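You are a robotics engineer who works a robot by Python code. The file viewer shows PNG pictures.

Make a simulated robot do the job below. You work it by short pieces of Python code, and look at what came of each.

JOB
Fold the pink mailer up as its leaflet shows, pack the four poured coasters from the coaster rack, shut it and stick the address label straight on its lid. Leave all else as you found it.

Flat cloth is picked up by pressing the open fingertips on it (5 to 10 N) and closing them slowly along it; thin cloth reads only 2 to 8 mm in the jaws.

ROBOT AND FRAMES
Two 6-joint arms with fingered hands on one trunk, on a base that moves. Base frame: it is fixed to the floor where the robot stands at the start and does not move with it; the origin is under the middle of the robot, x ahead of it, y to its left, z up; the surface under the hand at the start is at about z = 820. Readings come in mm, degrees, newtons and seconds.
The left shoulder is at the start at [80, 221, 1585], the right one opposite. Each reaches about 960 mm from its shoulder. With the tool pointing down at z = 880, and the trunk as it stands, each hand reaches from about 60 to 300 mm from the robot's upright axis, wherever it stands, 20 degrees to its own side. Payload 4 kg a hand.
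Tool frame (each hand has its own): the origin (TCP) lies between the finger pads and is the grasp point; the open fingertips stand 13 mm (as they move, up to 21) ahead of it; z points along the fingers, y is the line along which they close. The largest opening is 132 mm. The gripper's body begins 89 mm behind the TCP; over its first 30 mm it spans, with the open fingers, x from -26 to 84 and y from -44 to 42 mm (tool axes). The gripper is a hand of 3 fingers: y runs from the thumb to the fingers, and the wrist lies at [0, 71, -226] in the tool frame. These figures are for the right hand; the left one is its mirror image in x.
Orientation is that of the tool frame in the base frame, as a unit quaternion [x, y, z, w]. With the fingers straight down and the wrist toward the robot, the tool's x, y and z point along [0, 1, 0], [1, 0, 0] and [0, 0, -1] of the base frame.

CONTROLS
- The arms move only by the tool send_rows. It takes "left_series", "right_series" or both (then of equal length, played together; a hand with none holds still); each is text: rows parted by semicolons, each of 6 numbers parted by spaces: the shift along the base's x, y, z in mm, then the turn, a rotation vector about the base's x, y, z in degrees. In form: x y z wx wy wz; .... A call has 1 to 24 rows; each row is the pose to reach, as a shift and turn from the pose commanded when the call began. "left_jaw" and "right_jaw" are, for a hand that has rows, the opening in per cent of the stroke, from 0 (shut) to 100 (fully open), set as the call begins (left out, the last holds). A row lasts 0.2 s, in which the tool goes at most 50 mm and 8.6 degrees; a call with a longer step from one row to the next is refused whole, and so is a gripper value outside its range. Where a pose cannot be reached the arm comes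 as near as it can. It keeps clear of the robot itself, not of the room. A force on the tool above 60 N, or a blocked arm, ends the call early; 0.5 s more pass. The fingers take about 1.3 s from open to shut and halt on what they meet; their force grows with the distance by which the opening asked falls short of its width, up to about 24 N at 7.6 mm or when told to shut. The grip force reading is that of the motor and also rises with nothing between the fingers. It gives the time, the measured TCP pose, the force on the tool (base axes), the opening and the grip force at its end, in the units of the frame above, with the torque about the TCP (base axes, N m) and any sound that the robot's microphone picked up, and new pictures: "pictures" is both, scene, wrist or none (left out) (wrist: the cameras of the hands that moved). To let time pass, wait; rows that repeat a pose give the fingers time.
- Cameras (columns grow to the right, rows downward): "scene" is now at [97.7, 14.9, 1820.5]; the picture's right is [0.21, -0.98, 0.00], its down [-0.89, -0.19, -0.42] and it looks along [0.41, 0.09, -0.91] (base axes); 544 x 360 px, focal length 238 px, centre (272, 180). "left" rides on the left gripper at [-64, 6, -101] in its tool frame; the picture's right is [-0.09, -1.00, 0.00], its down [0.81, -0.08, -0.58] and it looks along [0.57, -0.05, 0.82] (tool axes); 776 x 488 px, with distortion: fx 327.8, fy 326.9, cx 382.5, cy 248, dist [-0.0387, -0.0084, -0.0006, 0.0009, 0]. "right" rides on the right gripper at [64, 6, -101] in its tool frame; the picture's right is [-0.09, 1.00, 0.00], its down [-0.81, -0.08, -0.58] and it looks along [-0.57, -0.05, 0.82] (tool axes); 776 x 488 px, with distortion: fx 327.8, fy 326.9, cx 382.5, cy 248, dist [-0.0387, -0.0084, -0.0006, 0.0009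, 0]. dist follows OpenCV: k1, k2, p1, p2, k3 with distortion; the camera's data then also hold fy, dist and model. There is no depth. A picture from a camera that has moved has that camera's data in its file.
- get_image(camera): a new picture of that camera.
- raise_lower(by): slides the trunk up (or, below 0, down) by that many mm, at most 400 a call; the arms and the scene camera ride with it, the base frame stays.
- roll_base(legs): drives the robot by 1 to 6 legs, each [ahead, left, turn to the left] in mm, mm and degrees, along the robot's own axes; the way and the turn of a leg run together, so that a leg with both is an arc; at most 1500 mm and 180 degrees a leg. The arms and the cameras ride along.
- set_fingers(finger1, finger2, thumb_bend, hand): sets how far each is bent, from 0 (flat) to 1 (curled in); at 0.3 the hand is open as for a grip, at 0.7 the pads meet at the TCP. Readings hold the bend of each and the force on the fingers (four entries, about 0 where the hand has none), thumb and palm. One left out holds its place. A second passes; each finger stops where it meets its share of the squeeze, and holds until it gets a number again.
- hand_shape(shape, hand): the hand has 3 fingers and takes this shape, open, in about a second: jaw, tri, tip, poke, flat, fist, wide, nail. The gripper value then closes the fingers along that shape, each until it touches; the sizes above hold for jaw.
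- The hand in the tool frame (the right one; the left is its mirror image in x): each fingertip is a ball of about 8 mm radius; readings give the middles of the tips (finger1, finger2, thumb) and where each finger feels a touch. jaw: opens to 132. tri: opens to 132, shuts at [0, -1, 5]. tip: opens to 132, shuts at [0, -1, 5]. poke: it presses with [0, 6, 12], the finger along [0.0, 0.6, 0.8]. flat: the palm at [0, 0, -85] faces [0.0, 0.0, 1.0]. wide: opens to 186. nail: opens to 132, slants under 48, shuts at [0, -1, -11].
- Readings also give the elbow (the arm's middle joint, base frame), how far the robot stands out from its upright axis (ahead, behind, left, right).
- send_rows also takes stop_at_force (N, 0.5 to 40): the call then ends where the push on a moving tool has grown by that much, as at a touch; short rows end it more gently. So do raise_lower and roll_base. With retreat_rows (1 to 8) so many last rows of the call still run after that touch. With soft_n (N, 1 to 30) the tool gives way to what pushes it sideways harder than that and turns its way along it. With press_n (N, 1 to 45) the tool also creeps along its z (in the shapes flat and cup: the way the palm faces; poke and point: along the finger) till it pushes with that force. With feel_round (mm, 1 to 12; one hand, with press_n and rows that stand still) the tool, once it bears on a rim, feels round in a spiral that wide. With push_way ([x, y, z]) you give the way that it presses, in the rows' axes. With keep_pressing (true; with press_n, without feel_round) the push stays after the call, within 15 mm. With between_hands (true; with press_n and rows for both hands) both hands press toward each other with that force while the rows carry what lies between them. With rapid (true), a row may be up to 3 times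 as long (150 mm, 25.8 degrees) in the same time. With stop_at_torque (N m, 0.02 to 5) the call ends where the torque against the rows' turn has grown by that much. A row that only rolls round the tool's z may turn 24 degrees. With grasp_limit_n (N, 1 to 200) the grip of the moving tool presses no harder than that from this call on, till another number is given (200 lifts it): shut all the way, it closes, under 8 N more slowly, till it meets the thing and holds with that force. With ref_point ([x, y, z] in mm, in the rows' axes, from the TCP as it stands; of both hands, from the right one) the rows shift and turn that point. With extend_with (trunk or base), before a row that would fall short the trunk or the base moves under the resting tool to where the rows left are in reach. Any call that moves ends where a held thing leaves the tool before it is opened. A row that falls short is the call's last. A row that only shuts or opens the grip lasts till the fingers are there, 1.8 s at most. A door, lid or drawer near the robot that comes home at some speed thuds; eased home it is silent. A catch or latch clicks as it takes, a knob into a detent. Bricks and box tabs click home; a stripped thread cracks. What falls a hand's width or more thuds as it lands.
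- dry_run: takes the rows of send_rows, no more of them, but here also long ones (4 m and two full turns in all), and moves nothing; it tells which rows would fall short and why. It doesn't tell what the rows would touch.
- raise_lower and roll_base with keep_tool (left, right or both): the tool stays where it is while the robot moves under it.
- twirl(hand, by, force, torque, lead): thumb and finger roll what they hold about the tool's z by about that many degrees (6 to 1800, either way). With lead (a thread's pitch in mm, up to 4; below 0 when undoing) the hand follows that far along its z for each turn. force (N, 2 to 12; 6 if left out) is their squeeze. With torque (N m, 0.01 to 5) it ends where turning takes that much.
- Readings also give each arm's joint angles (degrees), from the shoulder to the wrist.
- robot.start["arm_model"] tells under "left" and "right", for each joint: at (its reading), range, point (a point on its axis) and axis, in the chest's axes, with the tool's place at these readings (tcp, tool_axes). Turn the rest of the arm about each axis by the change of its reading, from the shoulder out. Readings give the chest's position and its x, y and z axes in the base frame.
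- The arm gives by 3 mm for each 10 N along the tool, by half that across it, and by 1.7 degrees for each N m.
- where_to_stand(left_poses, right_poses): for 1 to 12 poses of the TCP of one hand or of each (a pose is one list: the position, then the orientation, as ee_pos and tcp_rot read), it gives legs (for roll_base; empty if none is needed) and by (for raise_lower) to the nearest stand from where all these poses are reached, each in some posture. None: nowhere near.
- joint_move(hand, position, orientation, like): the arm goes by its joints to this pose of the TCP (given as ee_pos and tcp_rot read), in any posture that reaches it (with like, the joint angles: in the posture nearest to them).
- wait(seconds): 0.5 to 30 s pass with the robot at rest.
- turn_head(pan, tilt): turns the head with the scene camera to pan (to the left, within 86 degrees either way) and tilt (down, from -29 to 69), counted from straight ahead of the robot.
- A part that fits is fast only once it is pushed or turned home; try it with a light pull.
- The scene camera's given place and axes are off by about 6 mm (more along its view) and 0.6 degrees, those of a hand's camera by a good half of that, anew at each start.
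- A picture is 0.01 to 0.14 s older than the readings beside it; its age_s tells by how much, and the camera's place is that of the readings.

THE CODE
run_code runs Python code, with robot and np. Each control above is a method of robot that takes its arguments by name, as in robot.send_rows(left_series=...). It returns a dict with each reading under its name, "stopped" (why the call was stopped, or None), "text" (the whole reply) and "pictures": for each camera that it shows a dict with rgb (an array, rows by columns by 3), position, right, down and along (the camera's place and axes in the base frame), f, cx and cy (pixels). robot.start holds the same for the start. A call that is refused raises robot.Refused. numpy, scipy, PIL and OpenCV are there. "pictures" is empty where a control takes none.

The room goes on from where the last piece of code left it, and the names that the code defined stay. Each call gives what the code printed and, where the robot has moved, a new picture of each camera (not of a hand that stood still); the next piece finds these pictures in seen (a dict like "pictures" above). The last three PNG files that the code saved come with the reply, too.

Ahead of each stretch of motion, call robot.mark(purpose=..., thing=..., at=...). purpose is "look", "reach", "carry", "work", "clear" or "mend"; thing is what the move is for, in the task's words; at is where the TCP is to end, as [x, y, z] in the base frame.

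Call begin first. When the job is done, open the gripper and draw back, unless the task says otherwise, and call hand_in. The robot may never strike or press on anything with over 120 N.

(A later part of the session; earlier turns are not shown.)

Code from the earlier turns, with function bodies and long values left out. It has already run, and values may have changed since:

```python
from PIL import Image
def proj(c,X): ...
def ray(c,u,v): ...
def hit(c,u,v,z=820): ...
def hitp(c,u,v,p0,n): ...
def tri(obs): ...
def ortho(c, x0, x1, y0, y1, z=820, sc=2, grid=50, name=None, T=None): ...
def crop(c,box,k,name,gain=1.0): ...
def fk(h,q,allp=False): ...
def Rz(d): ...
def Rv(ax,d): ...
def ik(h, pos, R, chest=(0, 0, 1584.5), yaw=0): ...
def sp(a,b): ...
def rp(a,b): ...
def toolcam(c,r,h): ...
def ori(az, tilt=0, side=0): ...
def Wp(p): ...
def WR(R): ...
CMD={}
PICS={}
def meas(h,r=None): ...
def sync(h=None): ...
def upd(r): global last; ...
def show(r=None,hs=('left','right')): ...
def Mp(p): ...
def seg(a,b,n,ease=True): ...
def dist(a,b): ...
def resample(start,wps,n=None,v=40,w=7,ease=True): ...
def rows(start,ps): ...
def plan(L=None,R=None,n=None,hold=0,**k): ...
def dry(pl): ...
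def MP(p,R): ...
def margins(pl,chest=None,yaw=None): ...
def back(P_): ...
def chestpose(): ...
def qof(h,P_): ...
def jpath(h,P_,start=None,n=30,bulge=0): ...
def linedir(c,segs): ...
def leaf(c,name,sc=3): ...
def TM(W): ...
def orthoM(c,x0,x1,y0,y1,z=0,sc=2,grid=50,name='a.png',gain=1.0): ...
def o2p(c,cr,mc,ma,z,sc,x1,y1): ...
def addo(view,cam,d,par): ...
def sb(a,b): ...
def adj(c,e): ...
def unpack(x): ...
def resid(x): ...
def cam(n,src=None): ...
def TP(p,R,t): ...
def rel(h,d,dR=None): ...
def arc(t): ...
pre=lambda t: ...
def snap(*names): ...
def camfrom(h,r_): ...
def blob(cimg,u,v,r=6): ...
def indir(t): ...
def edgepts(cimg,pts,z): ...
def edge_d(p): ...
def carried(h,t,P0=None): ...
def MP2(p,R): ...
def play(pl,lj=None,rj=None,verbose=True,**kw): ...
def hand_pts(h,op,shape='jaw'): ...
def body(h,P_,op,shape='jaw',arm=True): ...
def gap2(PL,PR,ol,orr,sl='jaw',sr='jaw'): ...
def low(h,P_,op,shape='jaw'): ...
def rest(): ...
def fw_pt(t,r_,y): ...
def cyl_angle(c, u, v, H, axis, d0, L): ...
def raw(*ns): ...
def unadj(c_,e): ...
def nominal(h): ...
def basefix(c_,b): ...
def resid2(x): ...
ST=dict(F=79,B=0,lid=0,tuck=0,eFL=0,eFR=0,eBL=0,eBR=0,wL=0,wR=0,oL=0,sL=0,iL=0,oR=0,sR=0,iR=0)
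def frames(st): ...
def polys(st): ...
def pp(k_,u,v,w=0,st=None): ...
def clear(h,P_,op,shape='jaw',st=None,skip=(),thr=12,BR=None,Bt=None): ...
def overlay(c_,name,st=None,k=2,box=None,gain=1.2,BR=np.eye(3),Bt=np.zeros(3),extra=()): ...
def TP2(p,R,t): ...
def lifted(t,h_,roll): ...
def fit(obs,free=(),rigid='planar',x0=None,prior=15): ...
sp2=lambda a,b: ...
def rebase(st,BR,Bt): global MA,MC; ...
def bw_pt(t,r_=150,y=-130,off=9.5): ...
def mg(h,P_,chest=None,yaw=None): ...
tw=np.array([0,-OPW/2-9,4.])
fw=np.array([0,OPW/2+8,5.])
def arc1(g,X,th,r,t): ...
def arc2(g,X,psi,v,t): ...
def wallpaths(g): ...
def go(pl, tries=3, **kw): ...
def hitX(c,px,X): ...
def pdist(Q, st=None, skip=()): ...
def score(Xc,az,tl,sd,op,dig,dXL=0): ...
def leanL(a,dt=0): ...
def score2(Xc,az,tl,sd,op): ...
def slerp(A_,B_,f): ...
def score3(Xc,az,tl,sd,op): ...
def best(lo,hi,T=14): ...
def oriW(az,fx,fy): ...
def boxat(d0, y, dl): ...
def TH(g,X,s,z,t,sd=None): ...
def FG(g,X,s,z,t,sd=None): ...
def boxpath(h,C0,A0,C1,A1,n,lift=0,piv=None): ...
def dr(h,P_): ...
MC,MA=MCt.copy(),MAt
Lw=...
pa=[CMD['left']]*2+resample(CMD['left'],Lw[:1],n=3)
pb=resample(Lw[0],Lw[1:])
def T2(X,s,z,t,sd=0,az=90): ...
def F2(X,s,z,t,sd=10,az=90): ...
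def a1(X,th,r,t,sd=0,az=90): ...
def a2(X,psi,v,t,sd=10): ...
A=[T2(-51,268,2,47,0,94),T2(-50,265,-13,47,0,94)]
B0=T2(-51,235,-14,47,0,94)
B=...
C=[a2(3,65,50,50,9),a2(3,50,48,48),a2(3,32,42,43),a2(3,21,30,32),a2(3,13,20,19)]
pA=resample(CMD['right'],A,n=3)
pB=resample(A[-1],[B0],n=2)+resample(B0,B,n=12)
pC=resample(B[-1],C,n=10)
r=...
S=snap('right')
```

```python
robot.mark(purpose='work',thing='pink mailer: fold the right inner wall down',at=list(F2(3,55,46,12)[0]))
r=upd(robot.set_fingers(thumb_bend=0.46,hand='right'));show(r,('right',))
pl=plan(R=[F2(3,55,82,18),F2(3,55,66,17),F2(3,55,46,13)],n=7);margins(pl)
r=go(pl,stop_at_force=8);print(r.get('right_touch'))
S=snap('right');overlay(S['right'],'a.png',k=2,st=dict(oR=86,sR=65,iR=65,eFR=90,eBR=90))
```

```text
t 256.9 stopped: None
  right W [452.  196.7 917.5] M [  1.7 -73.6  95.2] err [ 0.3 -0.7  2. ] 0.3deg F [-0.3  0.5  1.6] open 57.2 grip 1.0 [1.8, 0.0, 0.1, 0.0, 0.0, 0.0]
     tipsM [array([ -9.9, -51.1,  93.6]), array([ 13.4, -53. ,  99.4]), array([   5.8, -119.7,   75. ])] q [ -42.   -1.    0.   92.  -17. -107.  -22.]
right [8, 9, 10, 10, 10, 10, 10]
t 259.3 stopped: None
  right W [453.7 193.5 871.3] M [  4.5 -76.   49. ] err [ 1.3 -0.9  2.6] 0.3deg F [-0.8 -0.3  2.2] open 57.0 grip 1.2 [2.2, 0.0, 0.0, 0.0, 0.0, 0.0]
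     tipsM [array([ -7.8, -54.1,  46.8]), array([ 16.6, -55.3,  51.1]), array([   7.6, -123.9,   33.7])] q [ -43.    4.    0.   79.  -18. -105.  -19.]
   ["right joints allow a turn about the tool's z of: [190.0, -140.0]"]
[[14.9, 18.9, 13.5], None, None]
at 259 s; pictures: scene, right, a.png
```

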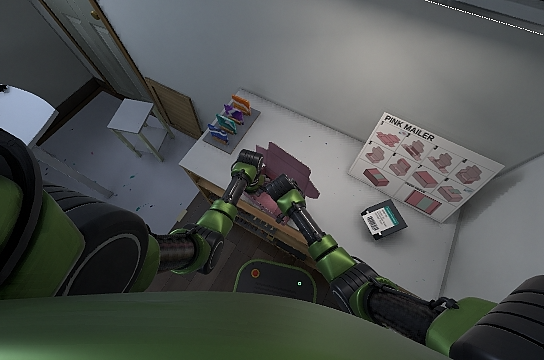

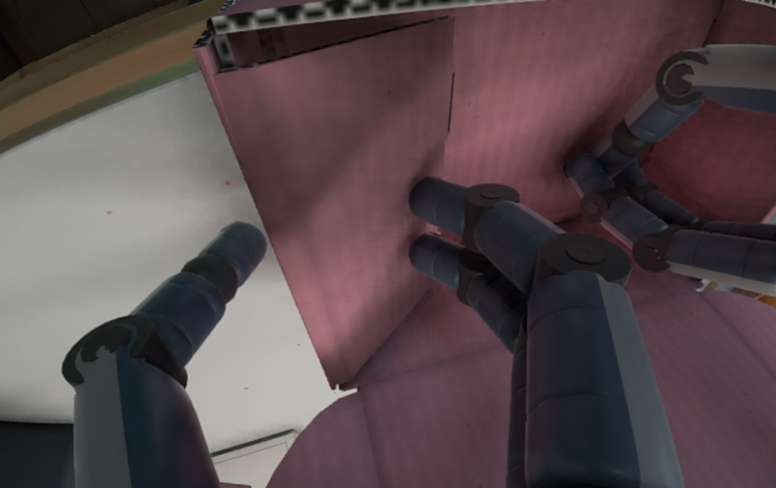

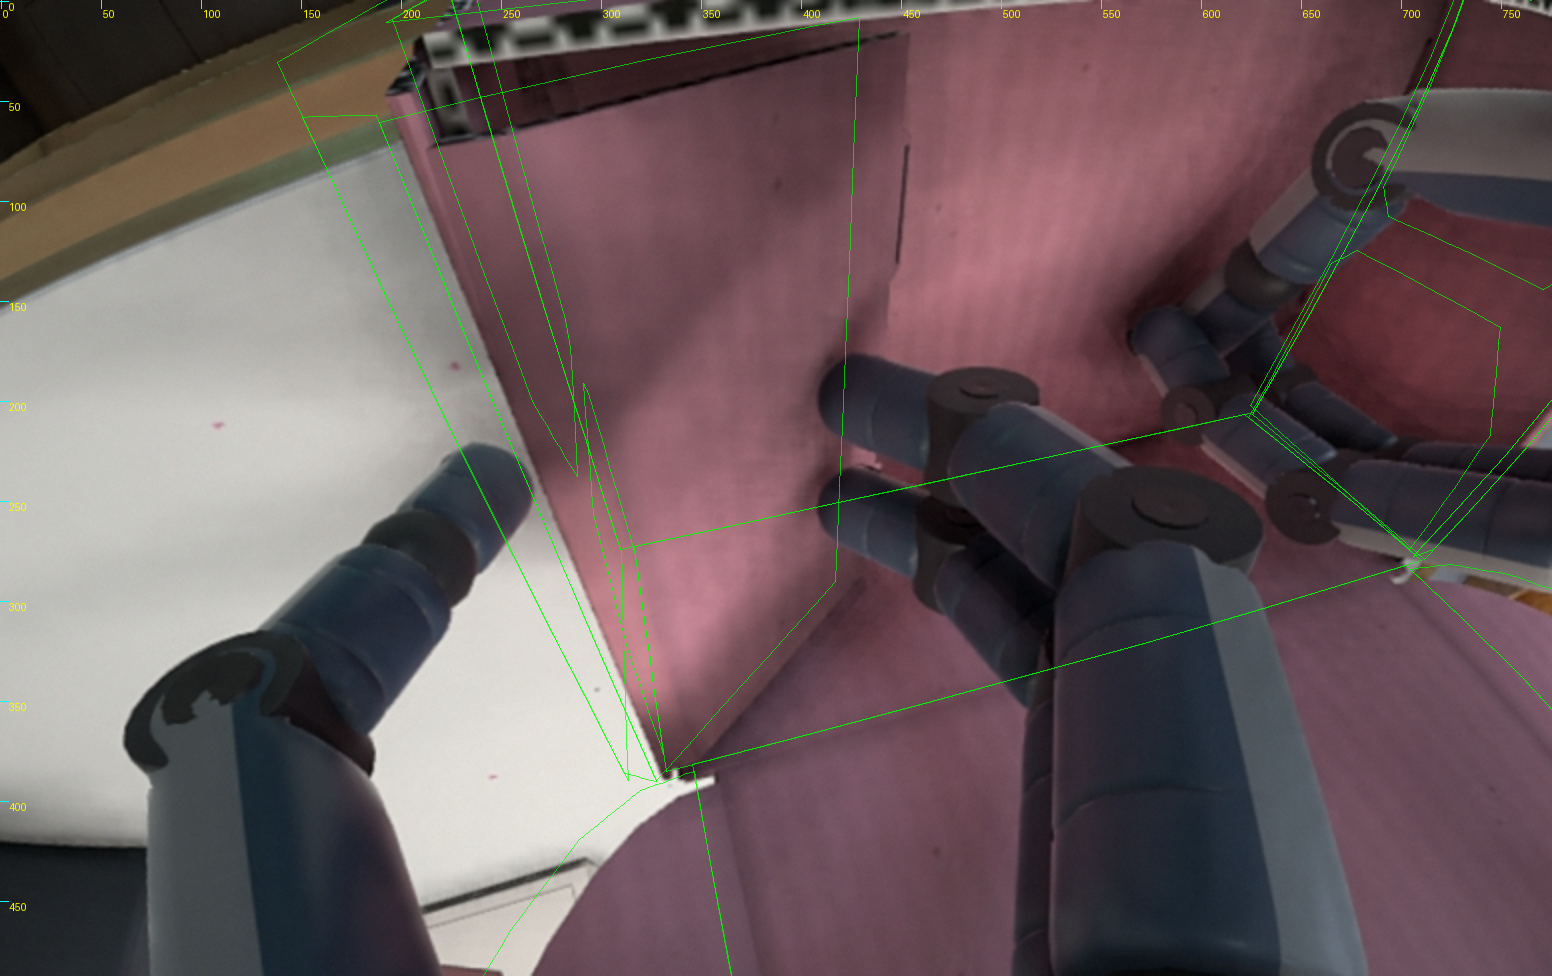

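```python
robot.mark(purpose='work',thing='pink mailer: click the right inner wall home',at=list(MP((4,-91,27),ori(90,8,-10))[0]))
pl=plan(R=[MP((4,-83,36),ori(90,11,-10)),MP((4,-91,27),ori(90,8,-10))],n=10,hold=4);margins(pl)
r=play(pl,rj=0,grasp_limit_n=4);print(r.get('right_touch'),r['right_bend'])
S=snap('right');overlay(S['right'],'a.png',k=2,st=dict(oR=90,sR=90,iR=90,eFR=90,eBR=90))
```

```text
right [10, 10, 10, 10, 10, 10, 10, 9, 9, 9, 9, 9, 9, 9]
t 262.6 stopped: None
  right W [448.5 178.5 851.6] M [  5.1 -91.8  29.3] err [ 0.7 -1.2  2.3] 0.5deg F [-0.1  0.3  1.4] open 24.8 grip 4.1 [0.8, 1.3, 0.0, 0.0, 1.8, 0.0]
     tipsM [array([ -6.2, -75.3,  24.3]), array([ 17. , -75.9,  29.2]), array([   6.2, -113.4,   23.1])] q [ -43.    6.    0.   73.  -20. -106.  -18.]
   ["right joints allow a turn about the tool's z of: [190.0, -140.0]"]
[[12.4, 9.4, 5.7], [-10.6, 8.7, 6.1], [-0.3, -15.9, 3.9]] [0.65, 0.66, 0.6]
at 263 s; pictures: scene, right, a.png
```

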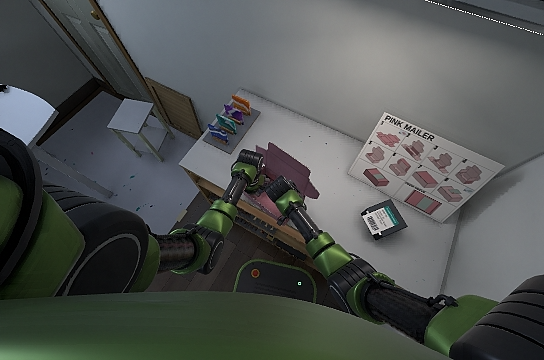

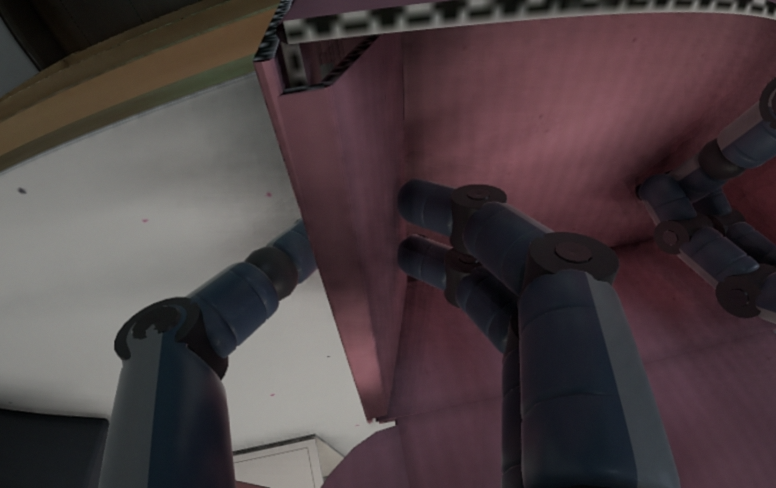

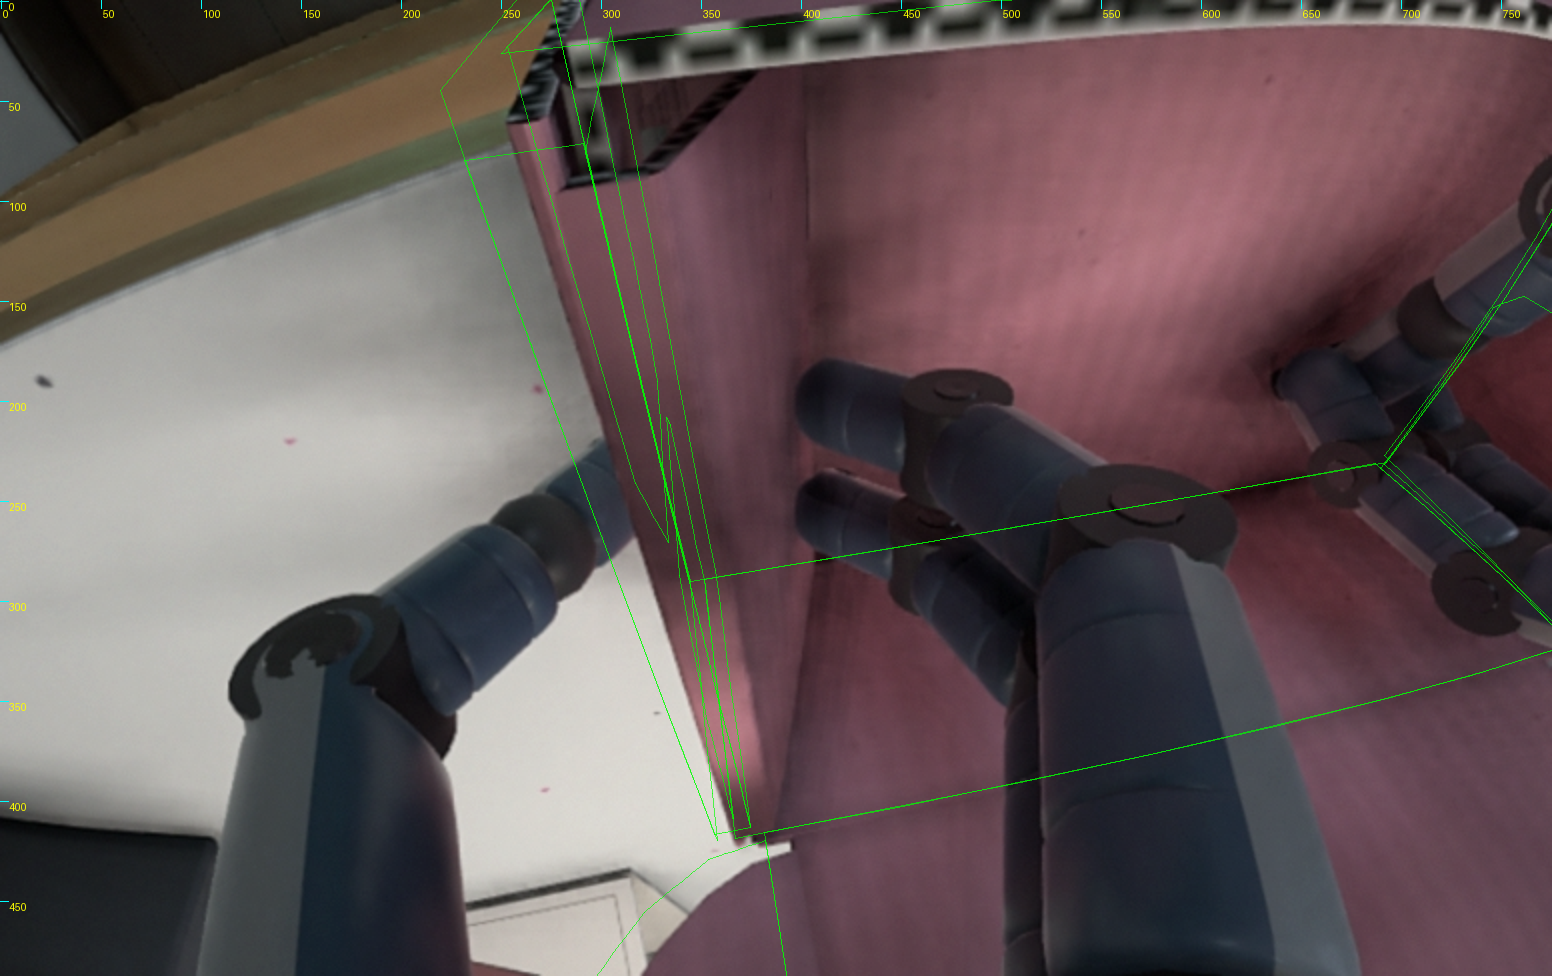

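```python
pl=plan(R=[MP((5,-96,25),ori(90,6,-10))],n=4,hold=4)
r=play(pl,rj=0,grasp_limit_n=8);print(r.get('right_touch'),r['right_bend'])
S=snap('right');crop(S['right'],(230,0,480,450),2,'a.png',1.8)
```

```text
t 264.2 stopped: None
  right W [449.  175.5 850.9] M [  6.6 -94.4  28.6] err [2.1 0.9 3.6] 0.5deg F [-1.8  4.1  4.5] open 22.9 grip 8.2 [4.0, 5.4, 0.1, 0.0, 4.1, 0.0]
     tipsM [array([ -4.6, -78. ,  23.1]), array([ 19.1, -80.2,  27.8]), array([   8. , -115. ,   23.2])] q [ -43.    7.    0.   71.  -20. -107.  -18.]
   ["right joints allow a turn about the tool's z of: [190.0, -150.0]"]
[[11.7, 10.1, 6.3], [-11.0, 7.7, 6.3], [-0.2, -14.2, 3.0]] [0.66, 0.67, 0.61]
at 264 s; pictures: scene, a.png
```

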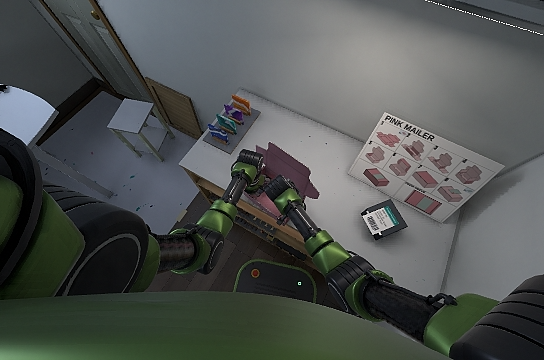

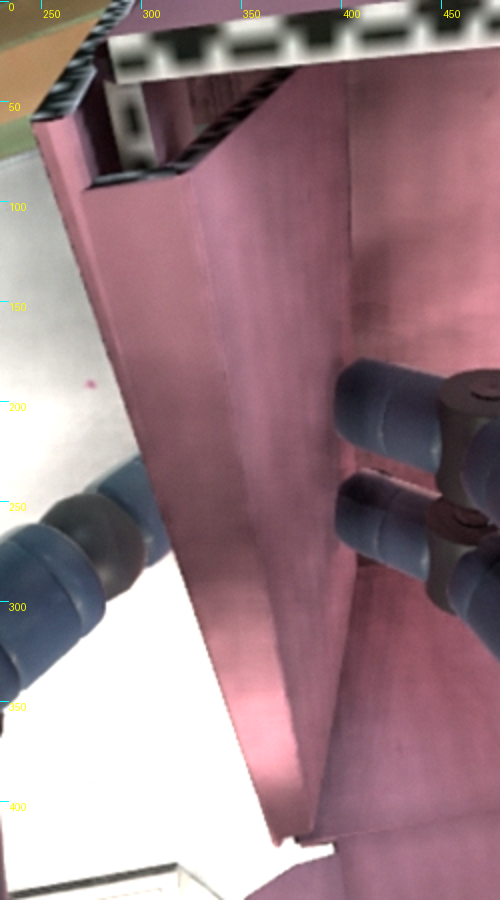

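```python
pl=plan(R=[MP((6,-96,31),ori(90,6,-10))],n=3,hold=5)
r=play(pl,rj=0,grasp_limit_n=18);print(r.get('right_touch'),r['right_bend'])
S=snap('right');crop(S['right'],(230,0,480,450),2,'a.png',1.8)
```

```text
t 265.9 stopped: None
  right W [449.6 174.2 853.5] M [  7.7 -95.4  31.2] err [ 1.8 -0.1  0.2] 0.4deg F [-0.9  4.3  0.2] open 21.1 grip 18.0 [6.0, 7.3, 0.0, 0.0, 9.2, 0.0]
     tipsM [array([ -3.8, -81.7,  26.4]), array([ 19.9, -83.5,  30.7]), array([   8.6, -115. ,   27.9])] q [ -43.    7.    0.   72.  -20. -107.  -18.]
   ["right joints allow a turn about the tool's z of: [190.0, -150.0]"]
[[11.4, 6.6, 4.8], [-11.4, 5.9, 5.3], [0.0, -12.4, 3.3]] [0.68, 0.68, 0.62]
at 267 s; pictures: scene, a.png
```

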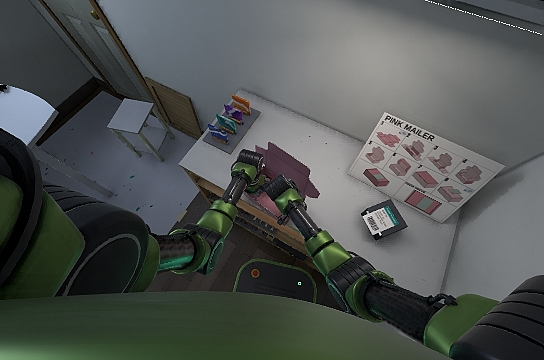

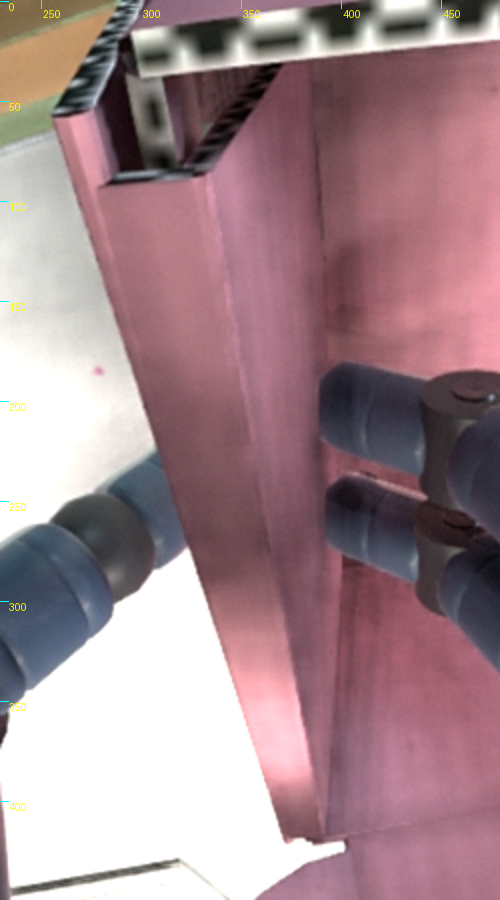

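```python
pl=plan(R=[MP((7,-98,33),ori(90,6,-10))],n=3,hold=5)
r=play(pl,rj=0,grasp_limit_n=200);print(r.get('right_touch'),r['right_bend'])
S=snap('right');crop(S['right'],(230,0,480,450),2,'a.png',1.8)
```

```text
t 268.8 stopped: None
  right W [449.2 170.5 854.5] M [  8.6 -99.   32.2] err [ 1.2 -1.5 -0.8] 0.5deg F [-2.1  0.6  0.1] open 13.3 grip 23.8 [6.8, 10.3, 0.0, 0.0, 16.4, 0.1]
     tipsM [array([ -2.6, -92.2,  28.3]), array([ 21.2, -91.9,  31.4]), array([   9.8, -113. ,   28.5])] q [ -43.    6.    0.   72.  -20. -108.  -18.]
   ["right joints allow a turn about the tool's z of: [190.0, -150.0]"]
[[11.1, 1.0, 2.4], [-11.8, 1.0, 3.3], [-0.3, -7.9, 1.9]] [0.71, 0.71, 0.64]
at 269 s; pictures: scene, right, a.png
```

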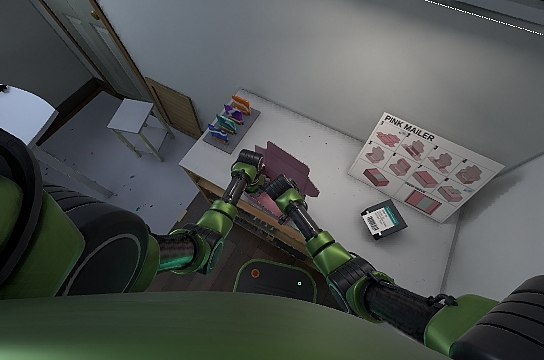

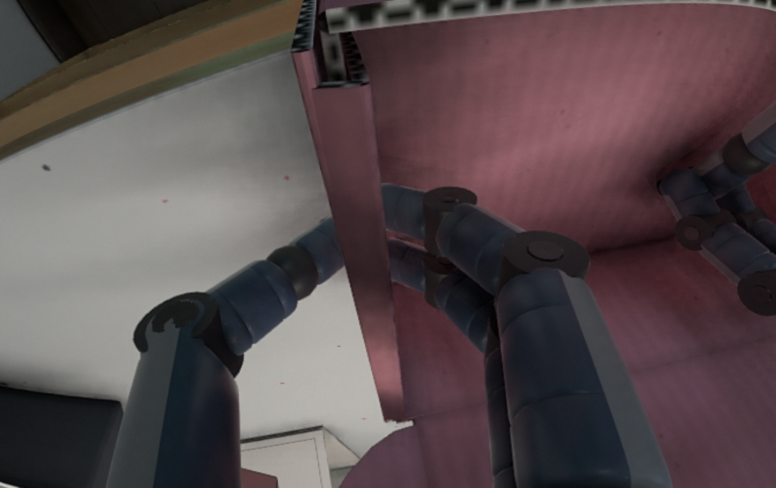

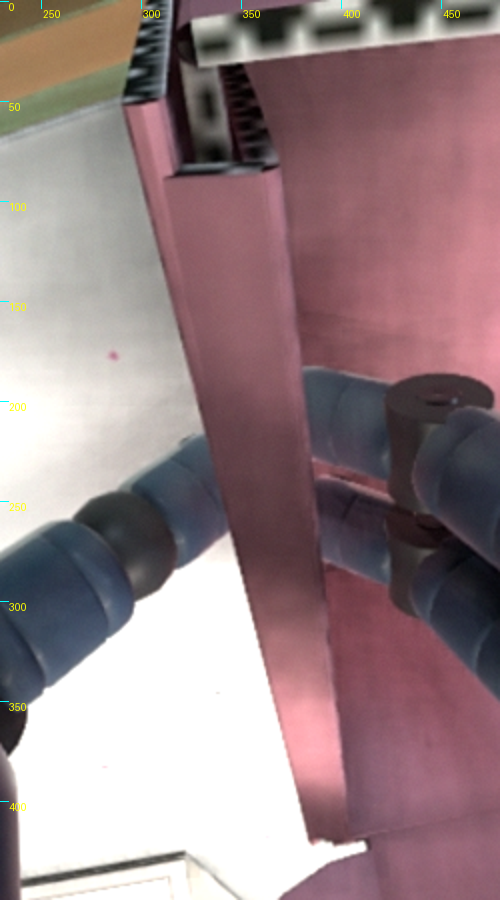

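```python
pl=plan(R=[rel('right',(0,0,-4))],n=2,hold=3)
r=go(pl,rj=0,grasp_limit_n=3);print(r.get('right_touch'),r['right_bend'])
S=snap('right');crop(S['right'],(230,0,480,450),2,'a.png',1.8)
```

```text
t 270.5 stopped: None
  right W [449.5 169.8 852. ] M [  9.2 -99.6  29.7] err [ 1.5 -2.2  0.7] 0.3deg F [0.5 1.3 0.9] open 10.1 grip 2.9 [0.5, 1.6, 0.1, 0.0, 1.5, 0.0]
     tipsM [array([ -1.7, -91.4,  24.7]), array([ 21.6, -91.2,  28.2]), array([  10.7, -115.2,   24.6])] q [ -43.    6.    0.   72.  -20. -108.  -18.]
   ["right joints allow a turn about the tool's z of: [190.0, -150.0]"]
[[11.2, 0.9, 4.3], [-11.3, 1.2, 4.5], [0.3, -9.0, 4.3]] [0.7, 0.7, 0.65]
at 270 s; pictures: scene, right, a.png
```

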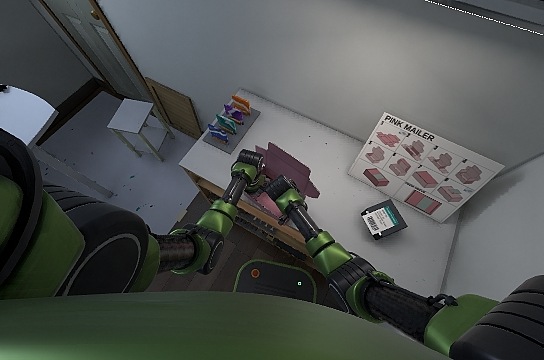

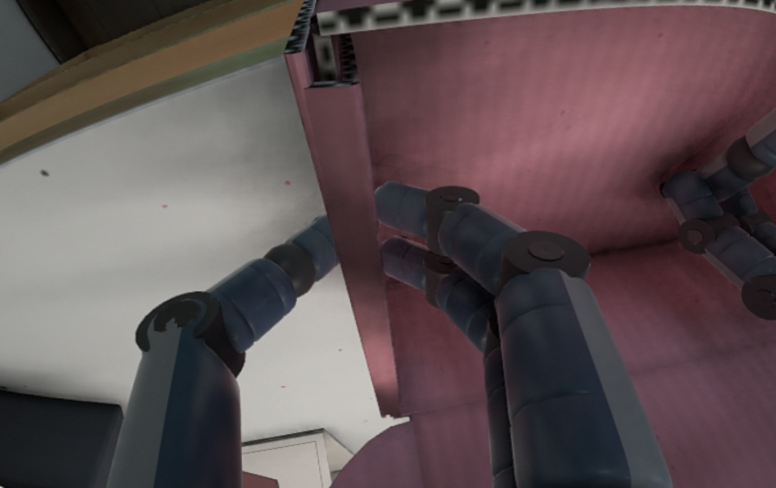

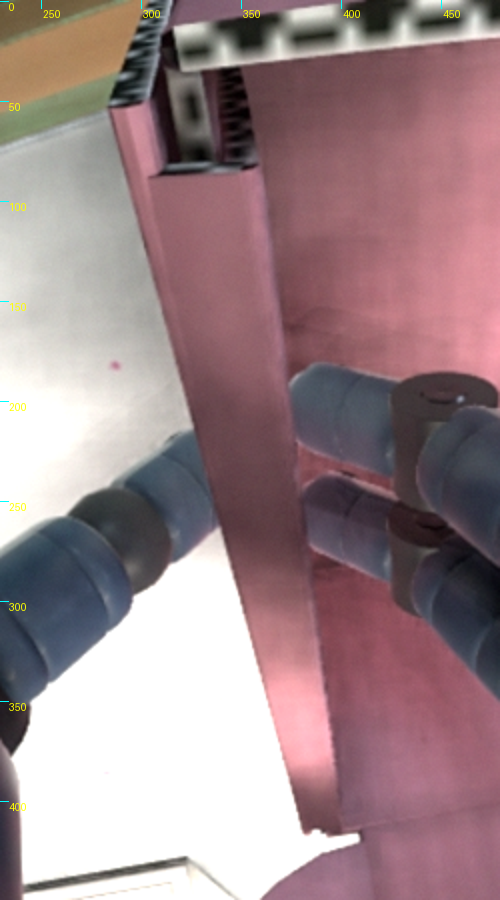

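```python
c=S['right'];crop(c,(360,385,430,440),14,'a.png',1.8);crop(c,(275,0,385,110),9,'b.png',2.0)
S2=snap('scene');crop(S2['scene'],(240,150,330,240),10,'c.png',1.5)
```

```text
at 270 s; pictures: a.png, b.png, c.png
```

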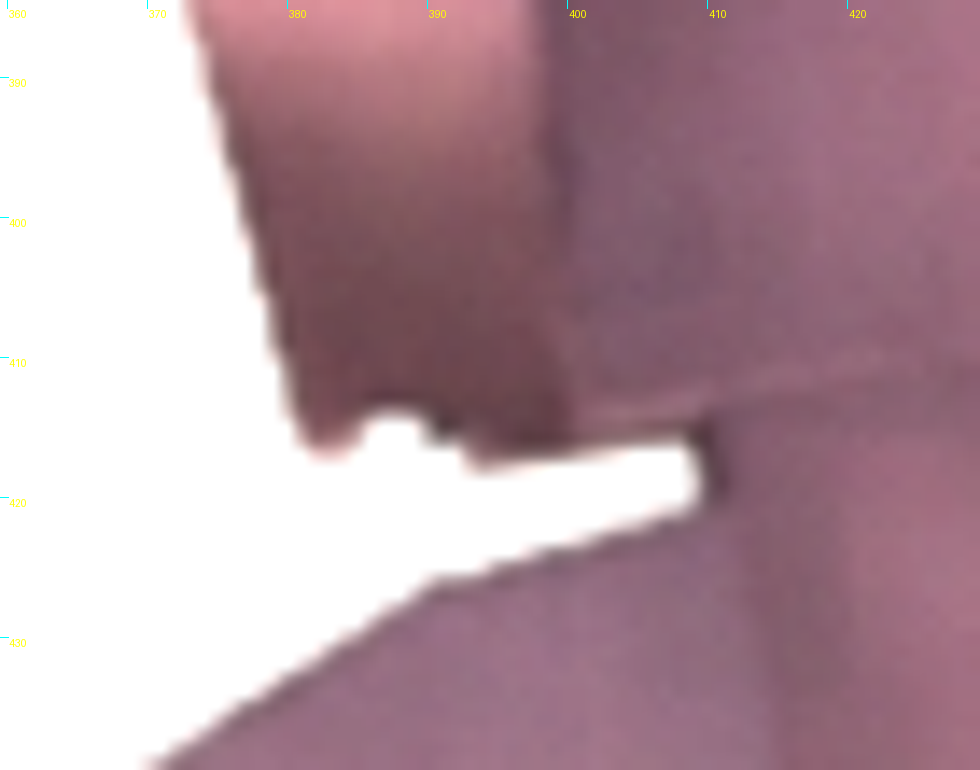

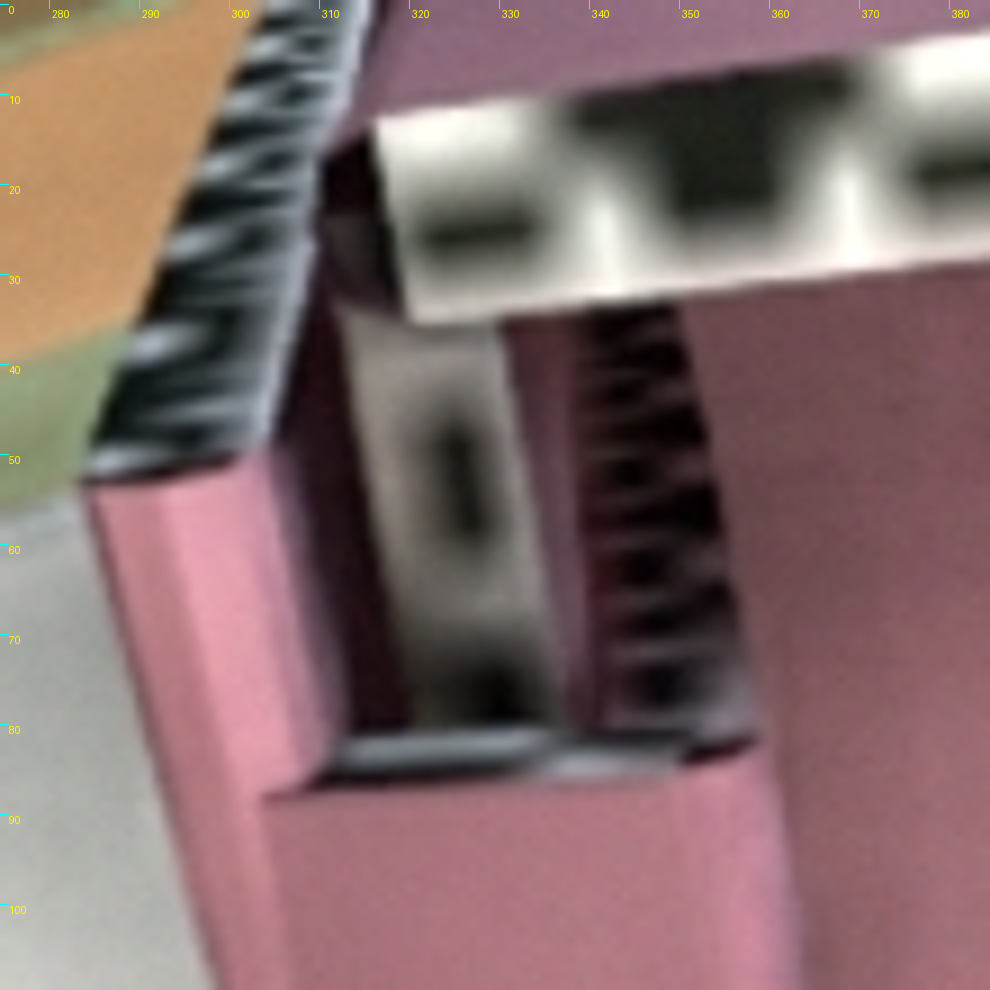

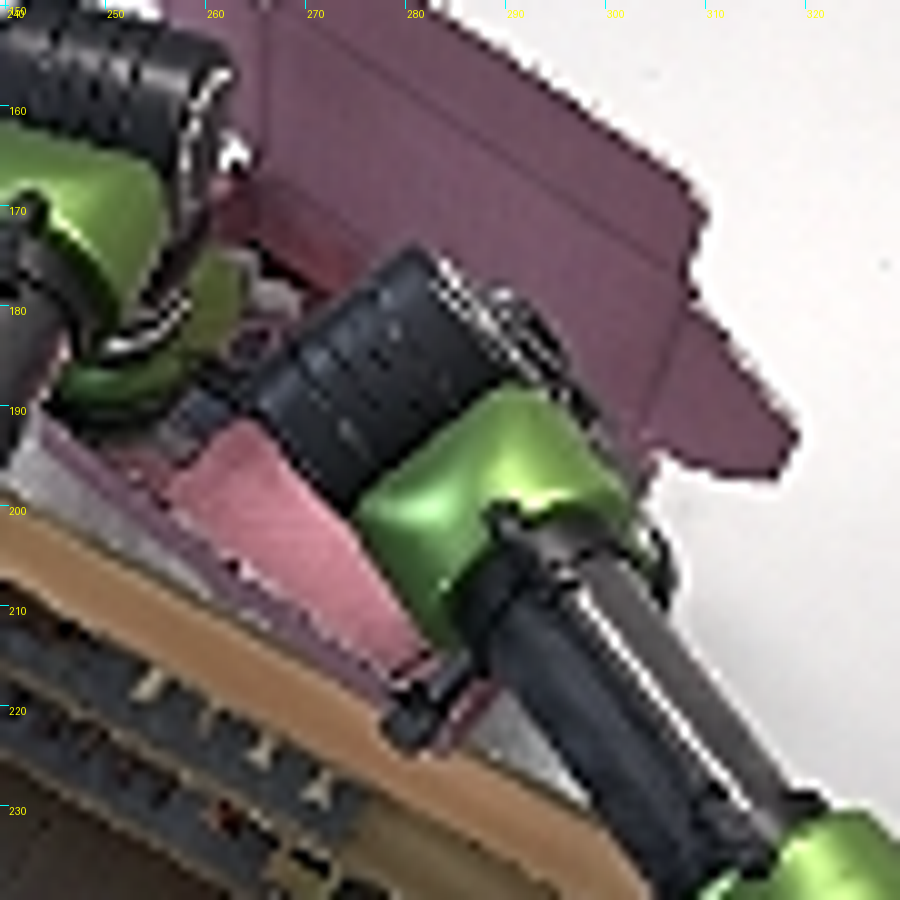

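```python
r=upd(robot.set_fingers(finger1=0.65,finger2=0.65,hand='right'));show(r,('right',));print(r.get('right_touch'),r['right_bend'])
S=snap('right');crop(S['right'],(230,0,480,450),2,'a.png',1.8)
```

```text
t 271.8 stopped: None
  right W [449.  169.4 852.5] M [   8.8 -100.1   30.2] err [ 1.  -2.6  1.2] 0.5deg F [-0.4 -0.7 -0.1] open 15.5 grip 0.3 [0.0, 0.0, 0.0, 0.0, 0.3, 0.0]
     tipsM [array([ -3. , -89.1,  24.6]), array([ 21.2, -89.8,  28.7]), array([  10.5, -116.3,   25.3])] q [ -43.    6.    0.   72.  -20. -108.  -18.]
[None, None, [0.4, -7.9, 5.6]] [0.68, 0.68, 0.65]
at 272 s; pictures: scene, right, a.png
```

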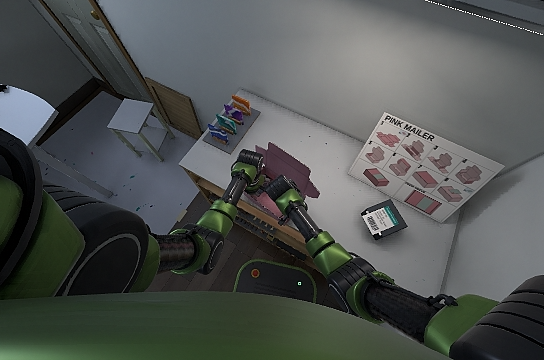

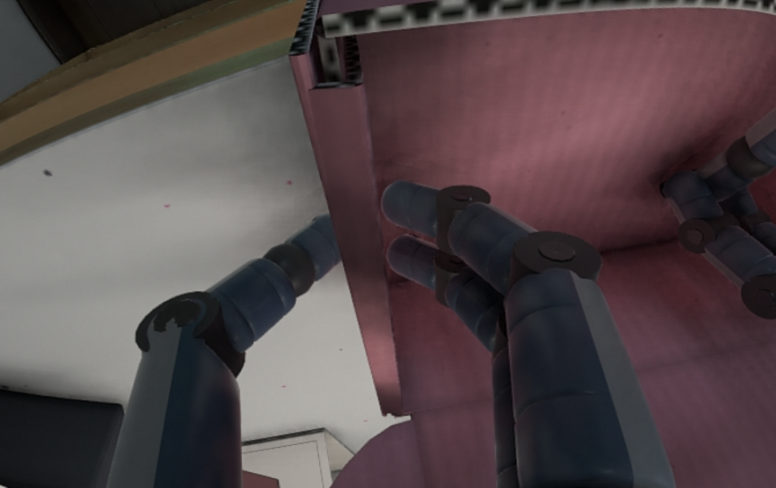

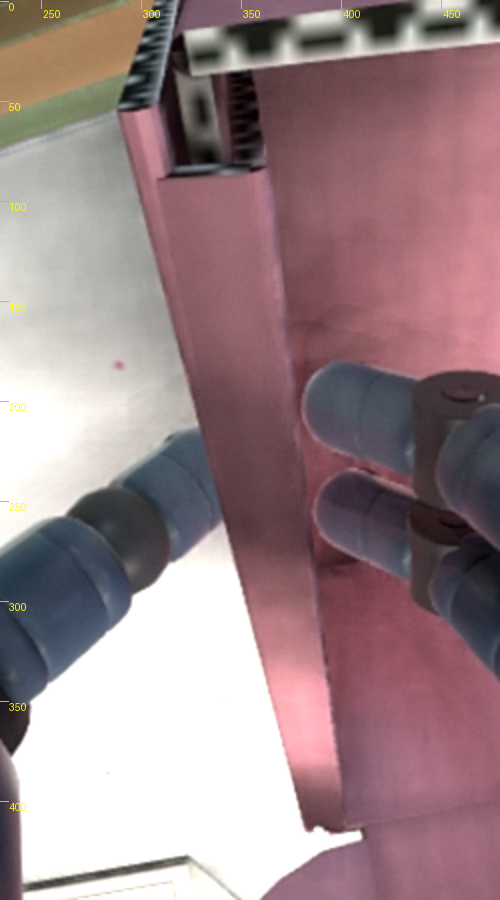

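```python
c=S['right']
E=[Mp(hit(c,*px,MC[2]+71)) for px in ((362,85),(372,180),(389,300),(401,410),(290,55),(321,200),(355,325),(381,412))]
print(np.round(E,1))
si=np.interp(0,[e[0] for e in E[:4]],[-e[1] for e in E[:4]]);so=np.interp(0,[e[0] for e in E[4:]],[-e[1] for e in E[4:]]);print(si,so)
sp=si+3
way=[MP((8,-101,60),ori(90,9,-10)),F2(8,84,92,16),F2(10,sp,92,21),F2(10,sp,86,21)]
pl=plan(R=way);margins(pl);print([clear('right',a,24,st=dict(oR=90,sR=85,iR=95,eFR=90,eBR=90),thr=6) for a in pl['right']])
```

```text
[[ -58.7  -99.4   71. ]
 [ -43.6  -99.4   71. ]
 [  -9.6  -98.4   71. ]
 [  68.6  -97.7   71. ]
 [ -63.3 -107.9   71. ]
 [ -40.9 -108.4   71. ]
 [  -0.7 -107.8   71. ]
 [  67.4 -105.9   71. ]]
98.34737306288852 107.75028029008745
right [4, 6, 12]
[{'oR': (3, 't_dist')}, {}, {'sR': (5, 'f_dist'), 'iR': (5, 'f_dist')}]
at 272 s; pictures: none, as the robot has not moved
```

```python
robot.mark(purpose='work',thing='pink mailer: press the right wall tabs into their slots',at=list(F2(10,sp,78,21)[0]))
way=[MP((8,-101,55),ori(90,11,-10)),F2(8,82,90,17),F2(10,93,93,20),F2(10,sp,86,21)]
p=[way[0]]+resample(way[0],way[1:2],n=2,ease=False)+way[2:];margins({'right':p})
r=go({'right':p},rj=13,grasp_limit_n=200)
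if not r['stopped']:
    r=play({'right':[CMD['right']]*6},press_n=28,push_way=[0,0,-1]);p_,R_=meas('right');print([Mp(p_+R_@np.array(t)) for t in r.get('right_touch',[]) if t is not None])
S=snap('right');crop(S['right'],(230,0,480,450),2,'a.png',1.8)
```

```text
right [7, 7, 7, 10, 12]
t 274.0 stopped: None
  right W [445.1 147.1 907. ] M [  13.3 -122.3   84.7] err [ 2.5 -1.5  1.2] 0.3deg F [ 0.6  0.2 -0.7] open 22.5 grip 0.1 [0.0, 0.0, 0.1, 0.0, 0.0, 0.0]
     tipsM [array([   1.2, -100.7,   83.8]), array([  24.6, -102.5,   89.1]), array([  15.7, -141. ,   73.2])] q [ -37.   -8.    0.   98.  -17. -103.  -26.]
   ["right joints allow a turn about the tool's z of: [200.0, -130.0]"]
t 275.8 stopped: None
  right W [446.  148.8 894.4] M [  13.6 -120.4   72.1] err [3.4 0.2 7.9] 1.3deg F [-0.2 -2.2 26.4] open 24.7 grip 0.1 [26.0, 0.0, 0.1, 0.0, 0.1, 0.0]
     tipsM [array([  0.8, -99.8,  74.1]), array([  24.8, -100.7,   76.9]), array([  15.9, -138.8,   60.1])] q [-36.  -8.   0.  95. -17. -99. -25.]
   ["right joints allow a turn about the tool's z of: [200.0, -130.0]", 'heard: click, click']
[array([  1. , -99.1,  67.6])]
at 276 s; pictures: scene, right, a.png
```

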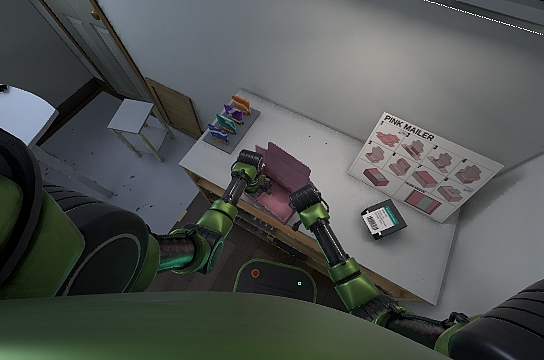

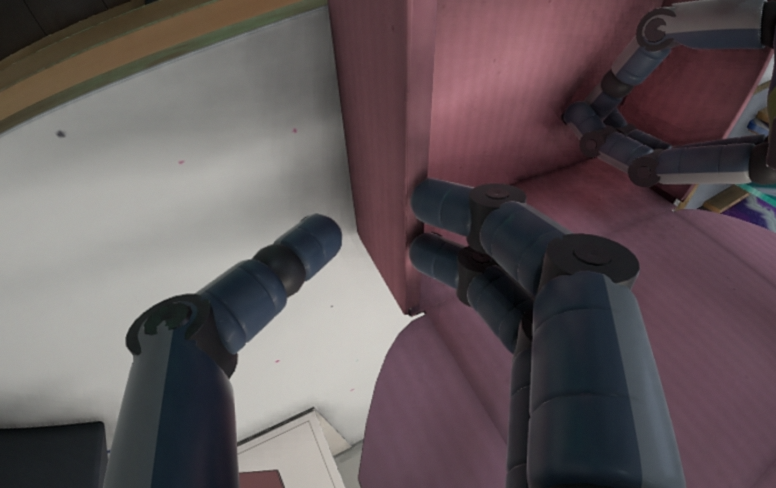

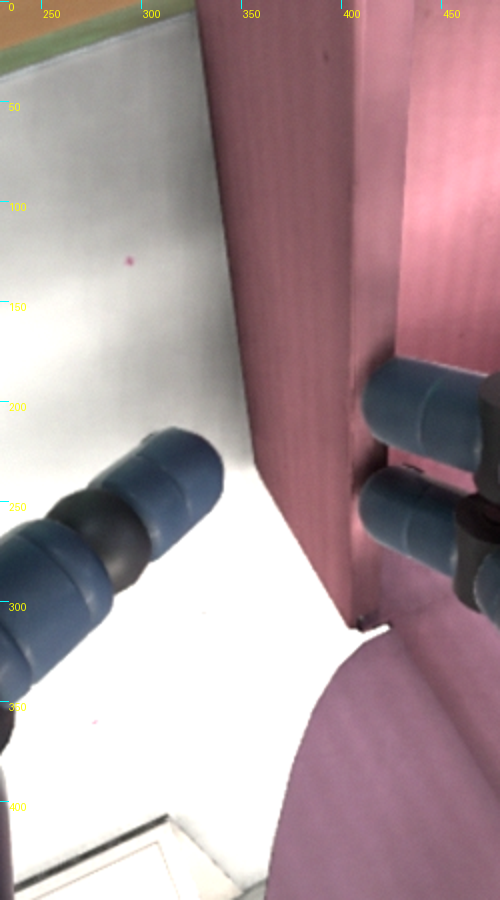

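```python
ST.update(oR=90,sR=90,iR=90,eFR=90,eBR=90,eFL=90,eBL=90,F=88,B=89)
S=snap('scene','left','right');PICS['locked']=S
print({k:list(v.keys()) if isinstance(v,dict) else type(v) for k,v in PICS.items()})
crop(S['scene'],(190,80,270,160),12,'a.png',1.3)
crop(PICS['swung']['left'],(600,280,776,488),5,'b.png',1.5)
```

```text
{'a': ['scene', 'right', 'left'], 'b': ['scene', 'right', 'left'], '0': ['scene', 'right', 'left'], 'c': ['scene', 'right', 'left'], 'd': ['right', 'left'], 'e': ['left', 'right'], 'f': ['left', 'right', 'scene'], 'g': ['scene', 'right', 'left'], 'h': ['left', 'right'], 'jam': ['left', 'right', 'scene'], 'pinch': ['left', 'right', 'scene'], 'swung': ['scene', 'left', 'right'], 'locked': ['scene', 'left', 'right']}
at 276 s; pictures: a.png, b.png
```

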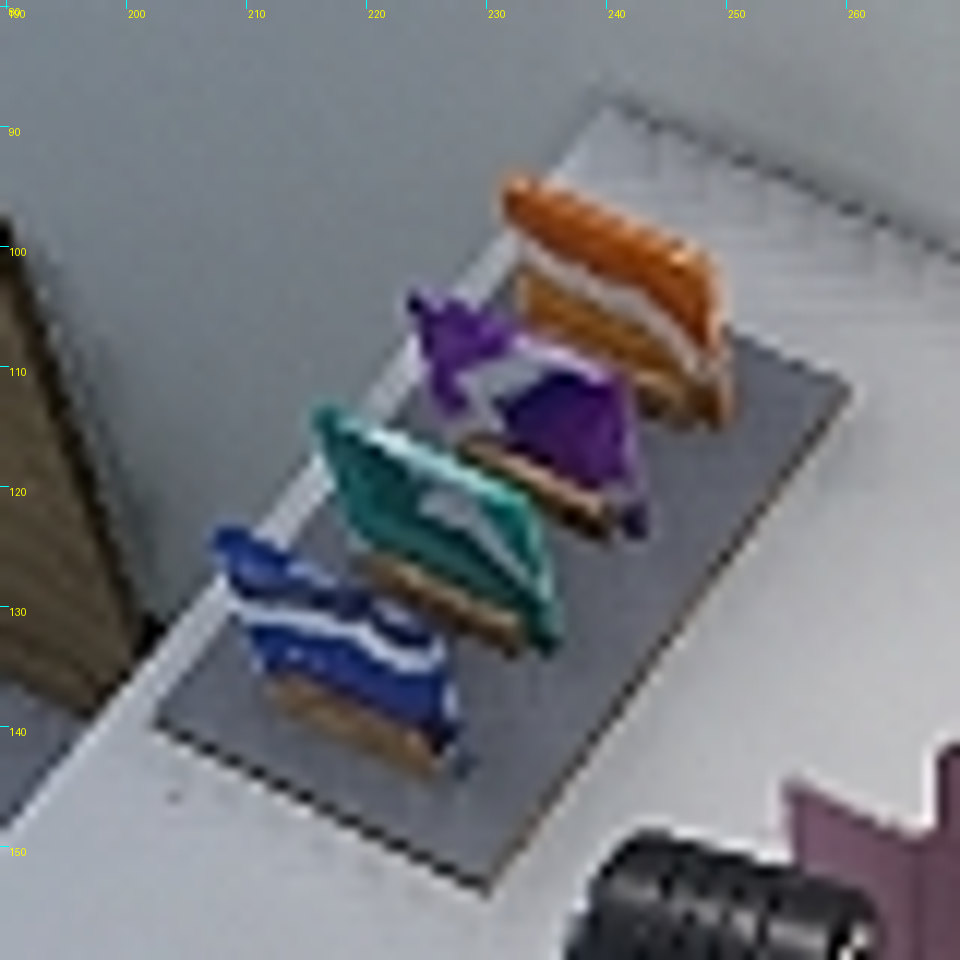

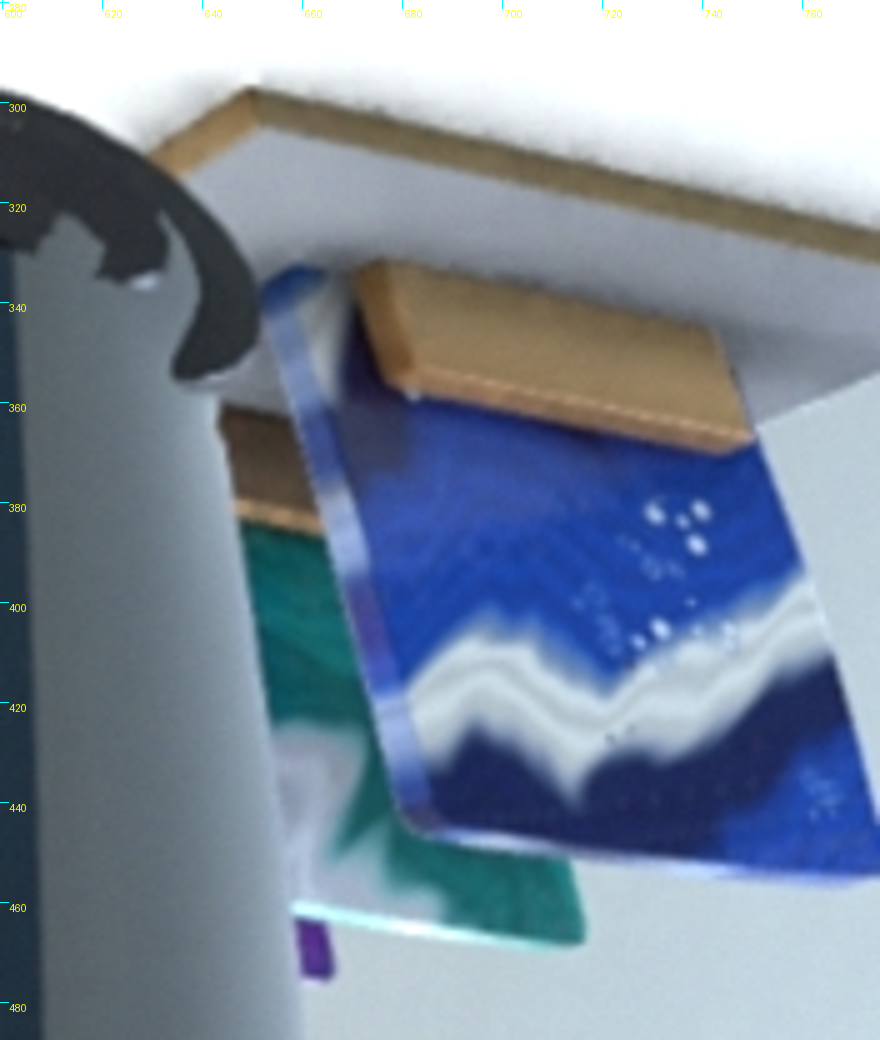

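```python
def getc(k,n):
    c=PICS[k][n]
    return c
ctr=np.array([760,580,870.]);ims=[]
for k in PICS:
    for n in PICS[k]:
        if n=='scene': continue
        c=PICS[k][n];d=ctr-c['position']
        if d@c['along']/np.linalg.norm(d)>0.55:
            uv=proj(c,ctr)
            if 0<uv[0]<776 and 0<uv[1]<488: print(k,n,uv.round(),np.linalg.norm(d).round(),c['position'].round(),list(c.keys()))
```

```text
e left [280. 325.] 481.0 [442. 229. 950.] ['position', 'right', 'down', 'along', 'f', 'cx', 'cy', 'fy', 'dist', 'model', 'age_s', 'rgb']
f left [265. 291.] 532.0 [368. 230. 952.] ['position', 'right', 'down', 'along', 'f', 'cx', 'cy', 'fy', 'dist', 'model', 'age_s', 'rgb']
g right [434.  49.] 725.0 [ 512.  -76. 1056.] ['position', 'right', 'down', 'along', 'f', 'cx', 'cy', 'fy', 'dist', 'model', 'age_s', 'rgb']
g left [142. 421.] 538.0 [431. 166. 964.] ['position', 'right', 'down', 'along', 'f', 'cx', 'cy', 'fy', 'dist', 'model', 'age_s', 'rgb']
h right [377. 219.] 674.0 [ 328.   83. 1012.] ['position', 'right', 'down', 'along', 'f', 'cx', 'cy', 'fy', 'dist', 'model', 'age_s', 'rgb']
swung left [643. 407.] 467.0 [373. 352. 998.] ['position', 'right', 'down', 'along', 'f', 'cx', 'cy', 'fy', 'dist', 'model', 'age_s', 'rgb']
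swung right [386. 170.] 669.0 [274. 132. 970.] ['position', 'right', 'down', 'along', 'f', 'cx', 'cy', 'fy', 'dist', 'model', 'age_s', 'rgb']
locked right [765. 187.] 595.0 [360. 152. 977.] ['position', 'right', 'down', 'along', 'f', 'cx', 'cy', 'fy', 'dist', 'model', 'age_s', 'rgb']
at 276 s; pictures: none, as the robot has not moved
```

```python
crop(PICS['e']['left'],(190,240,370,420),6,'a.png',1.4)
crop(PICS['f']['left'],(180,210,360,380),6,'b.png',1.4)
crop(PICS['h']['right'],(310,160,450,290),8,'c.png',1.4)
```

```text
at 276 s; pictures: a.png, b.png, c.png
```

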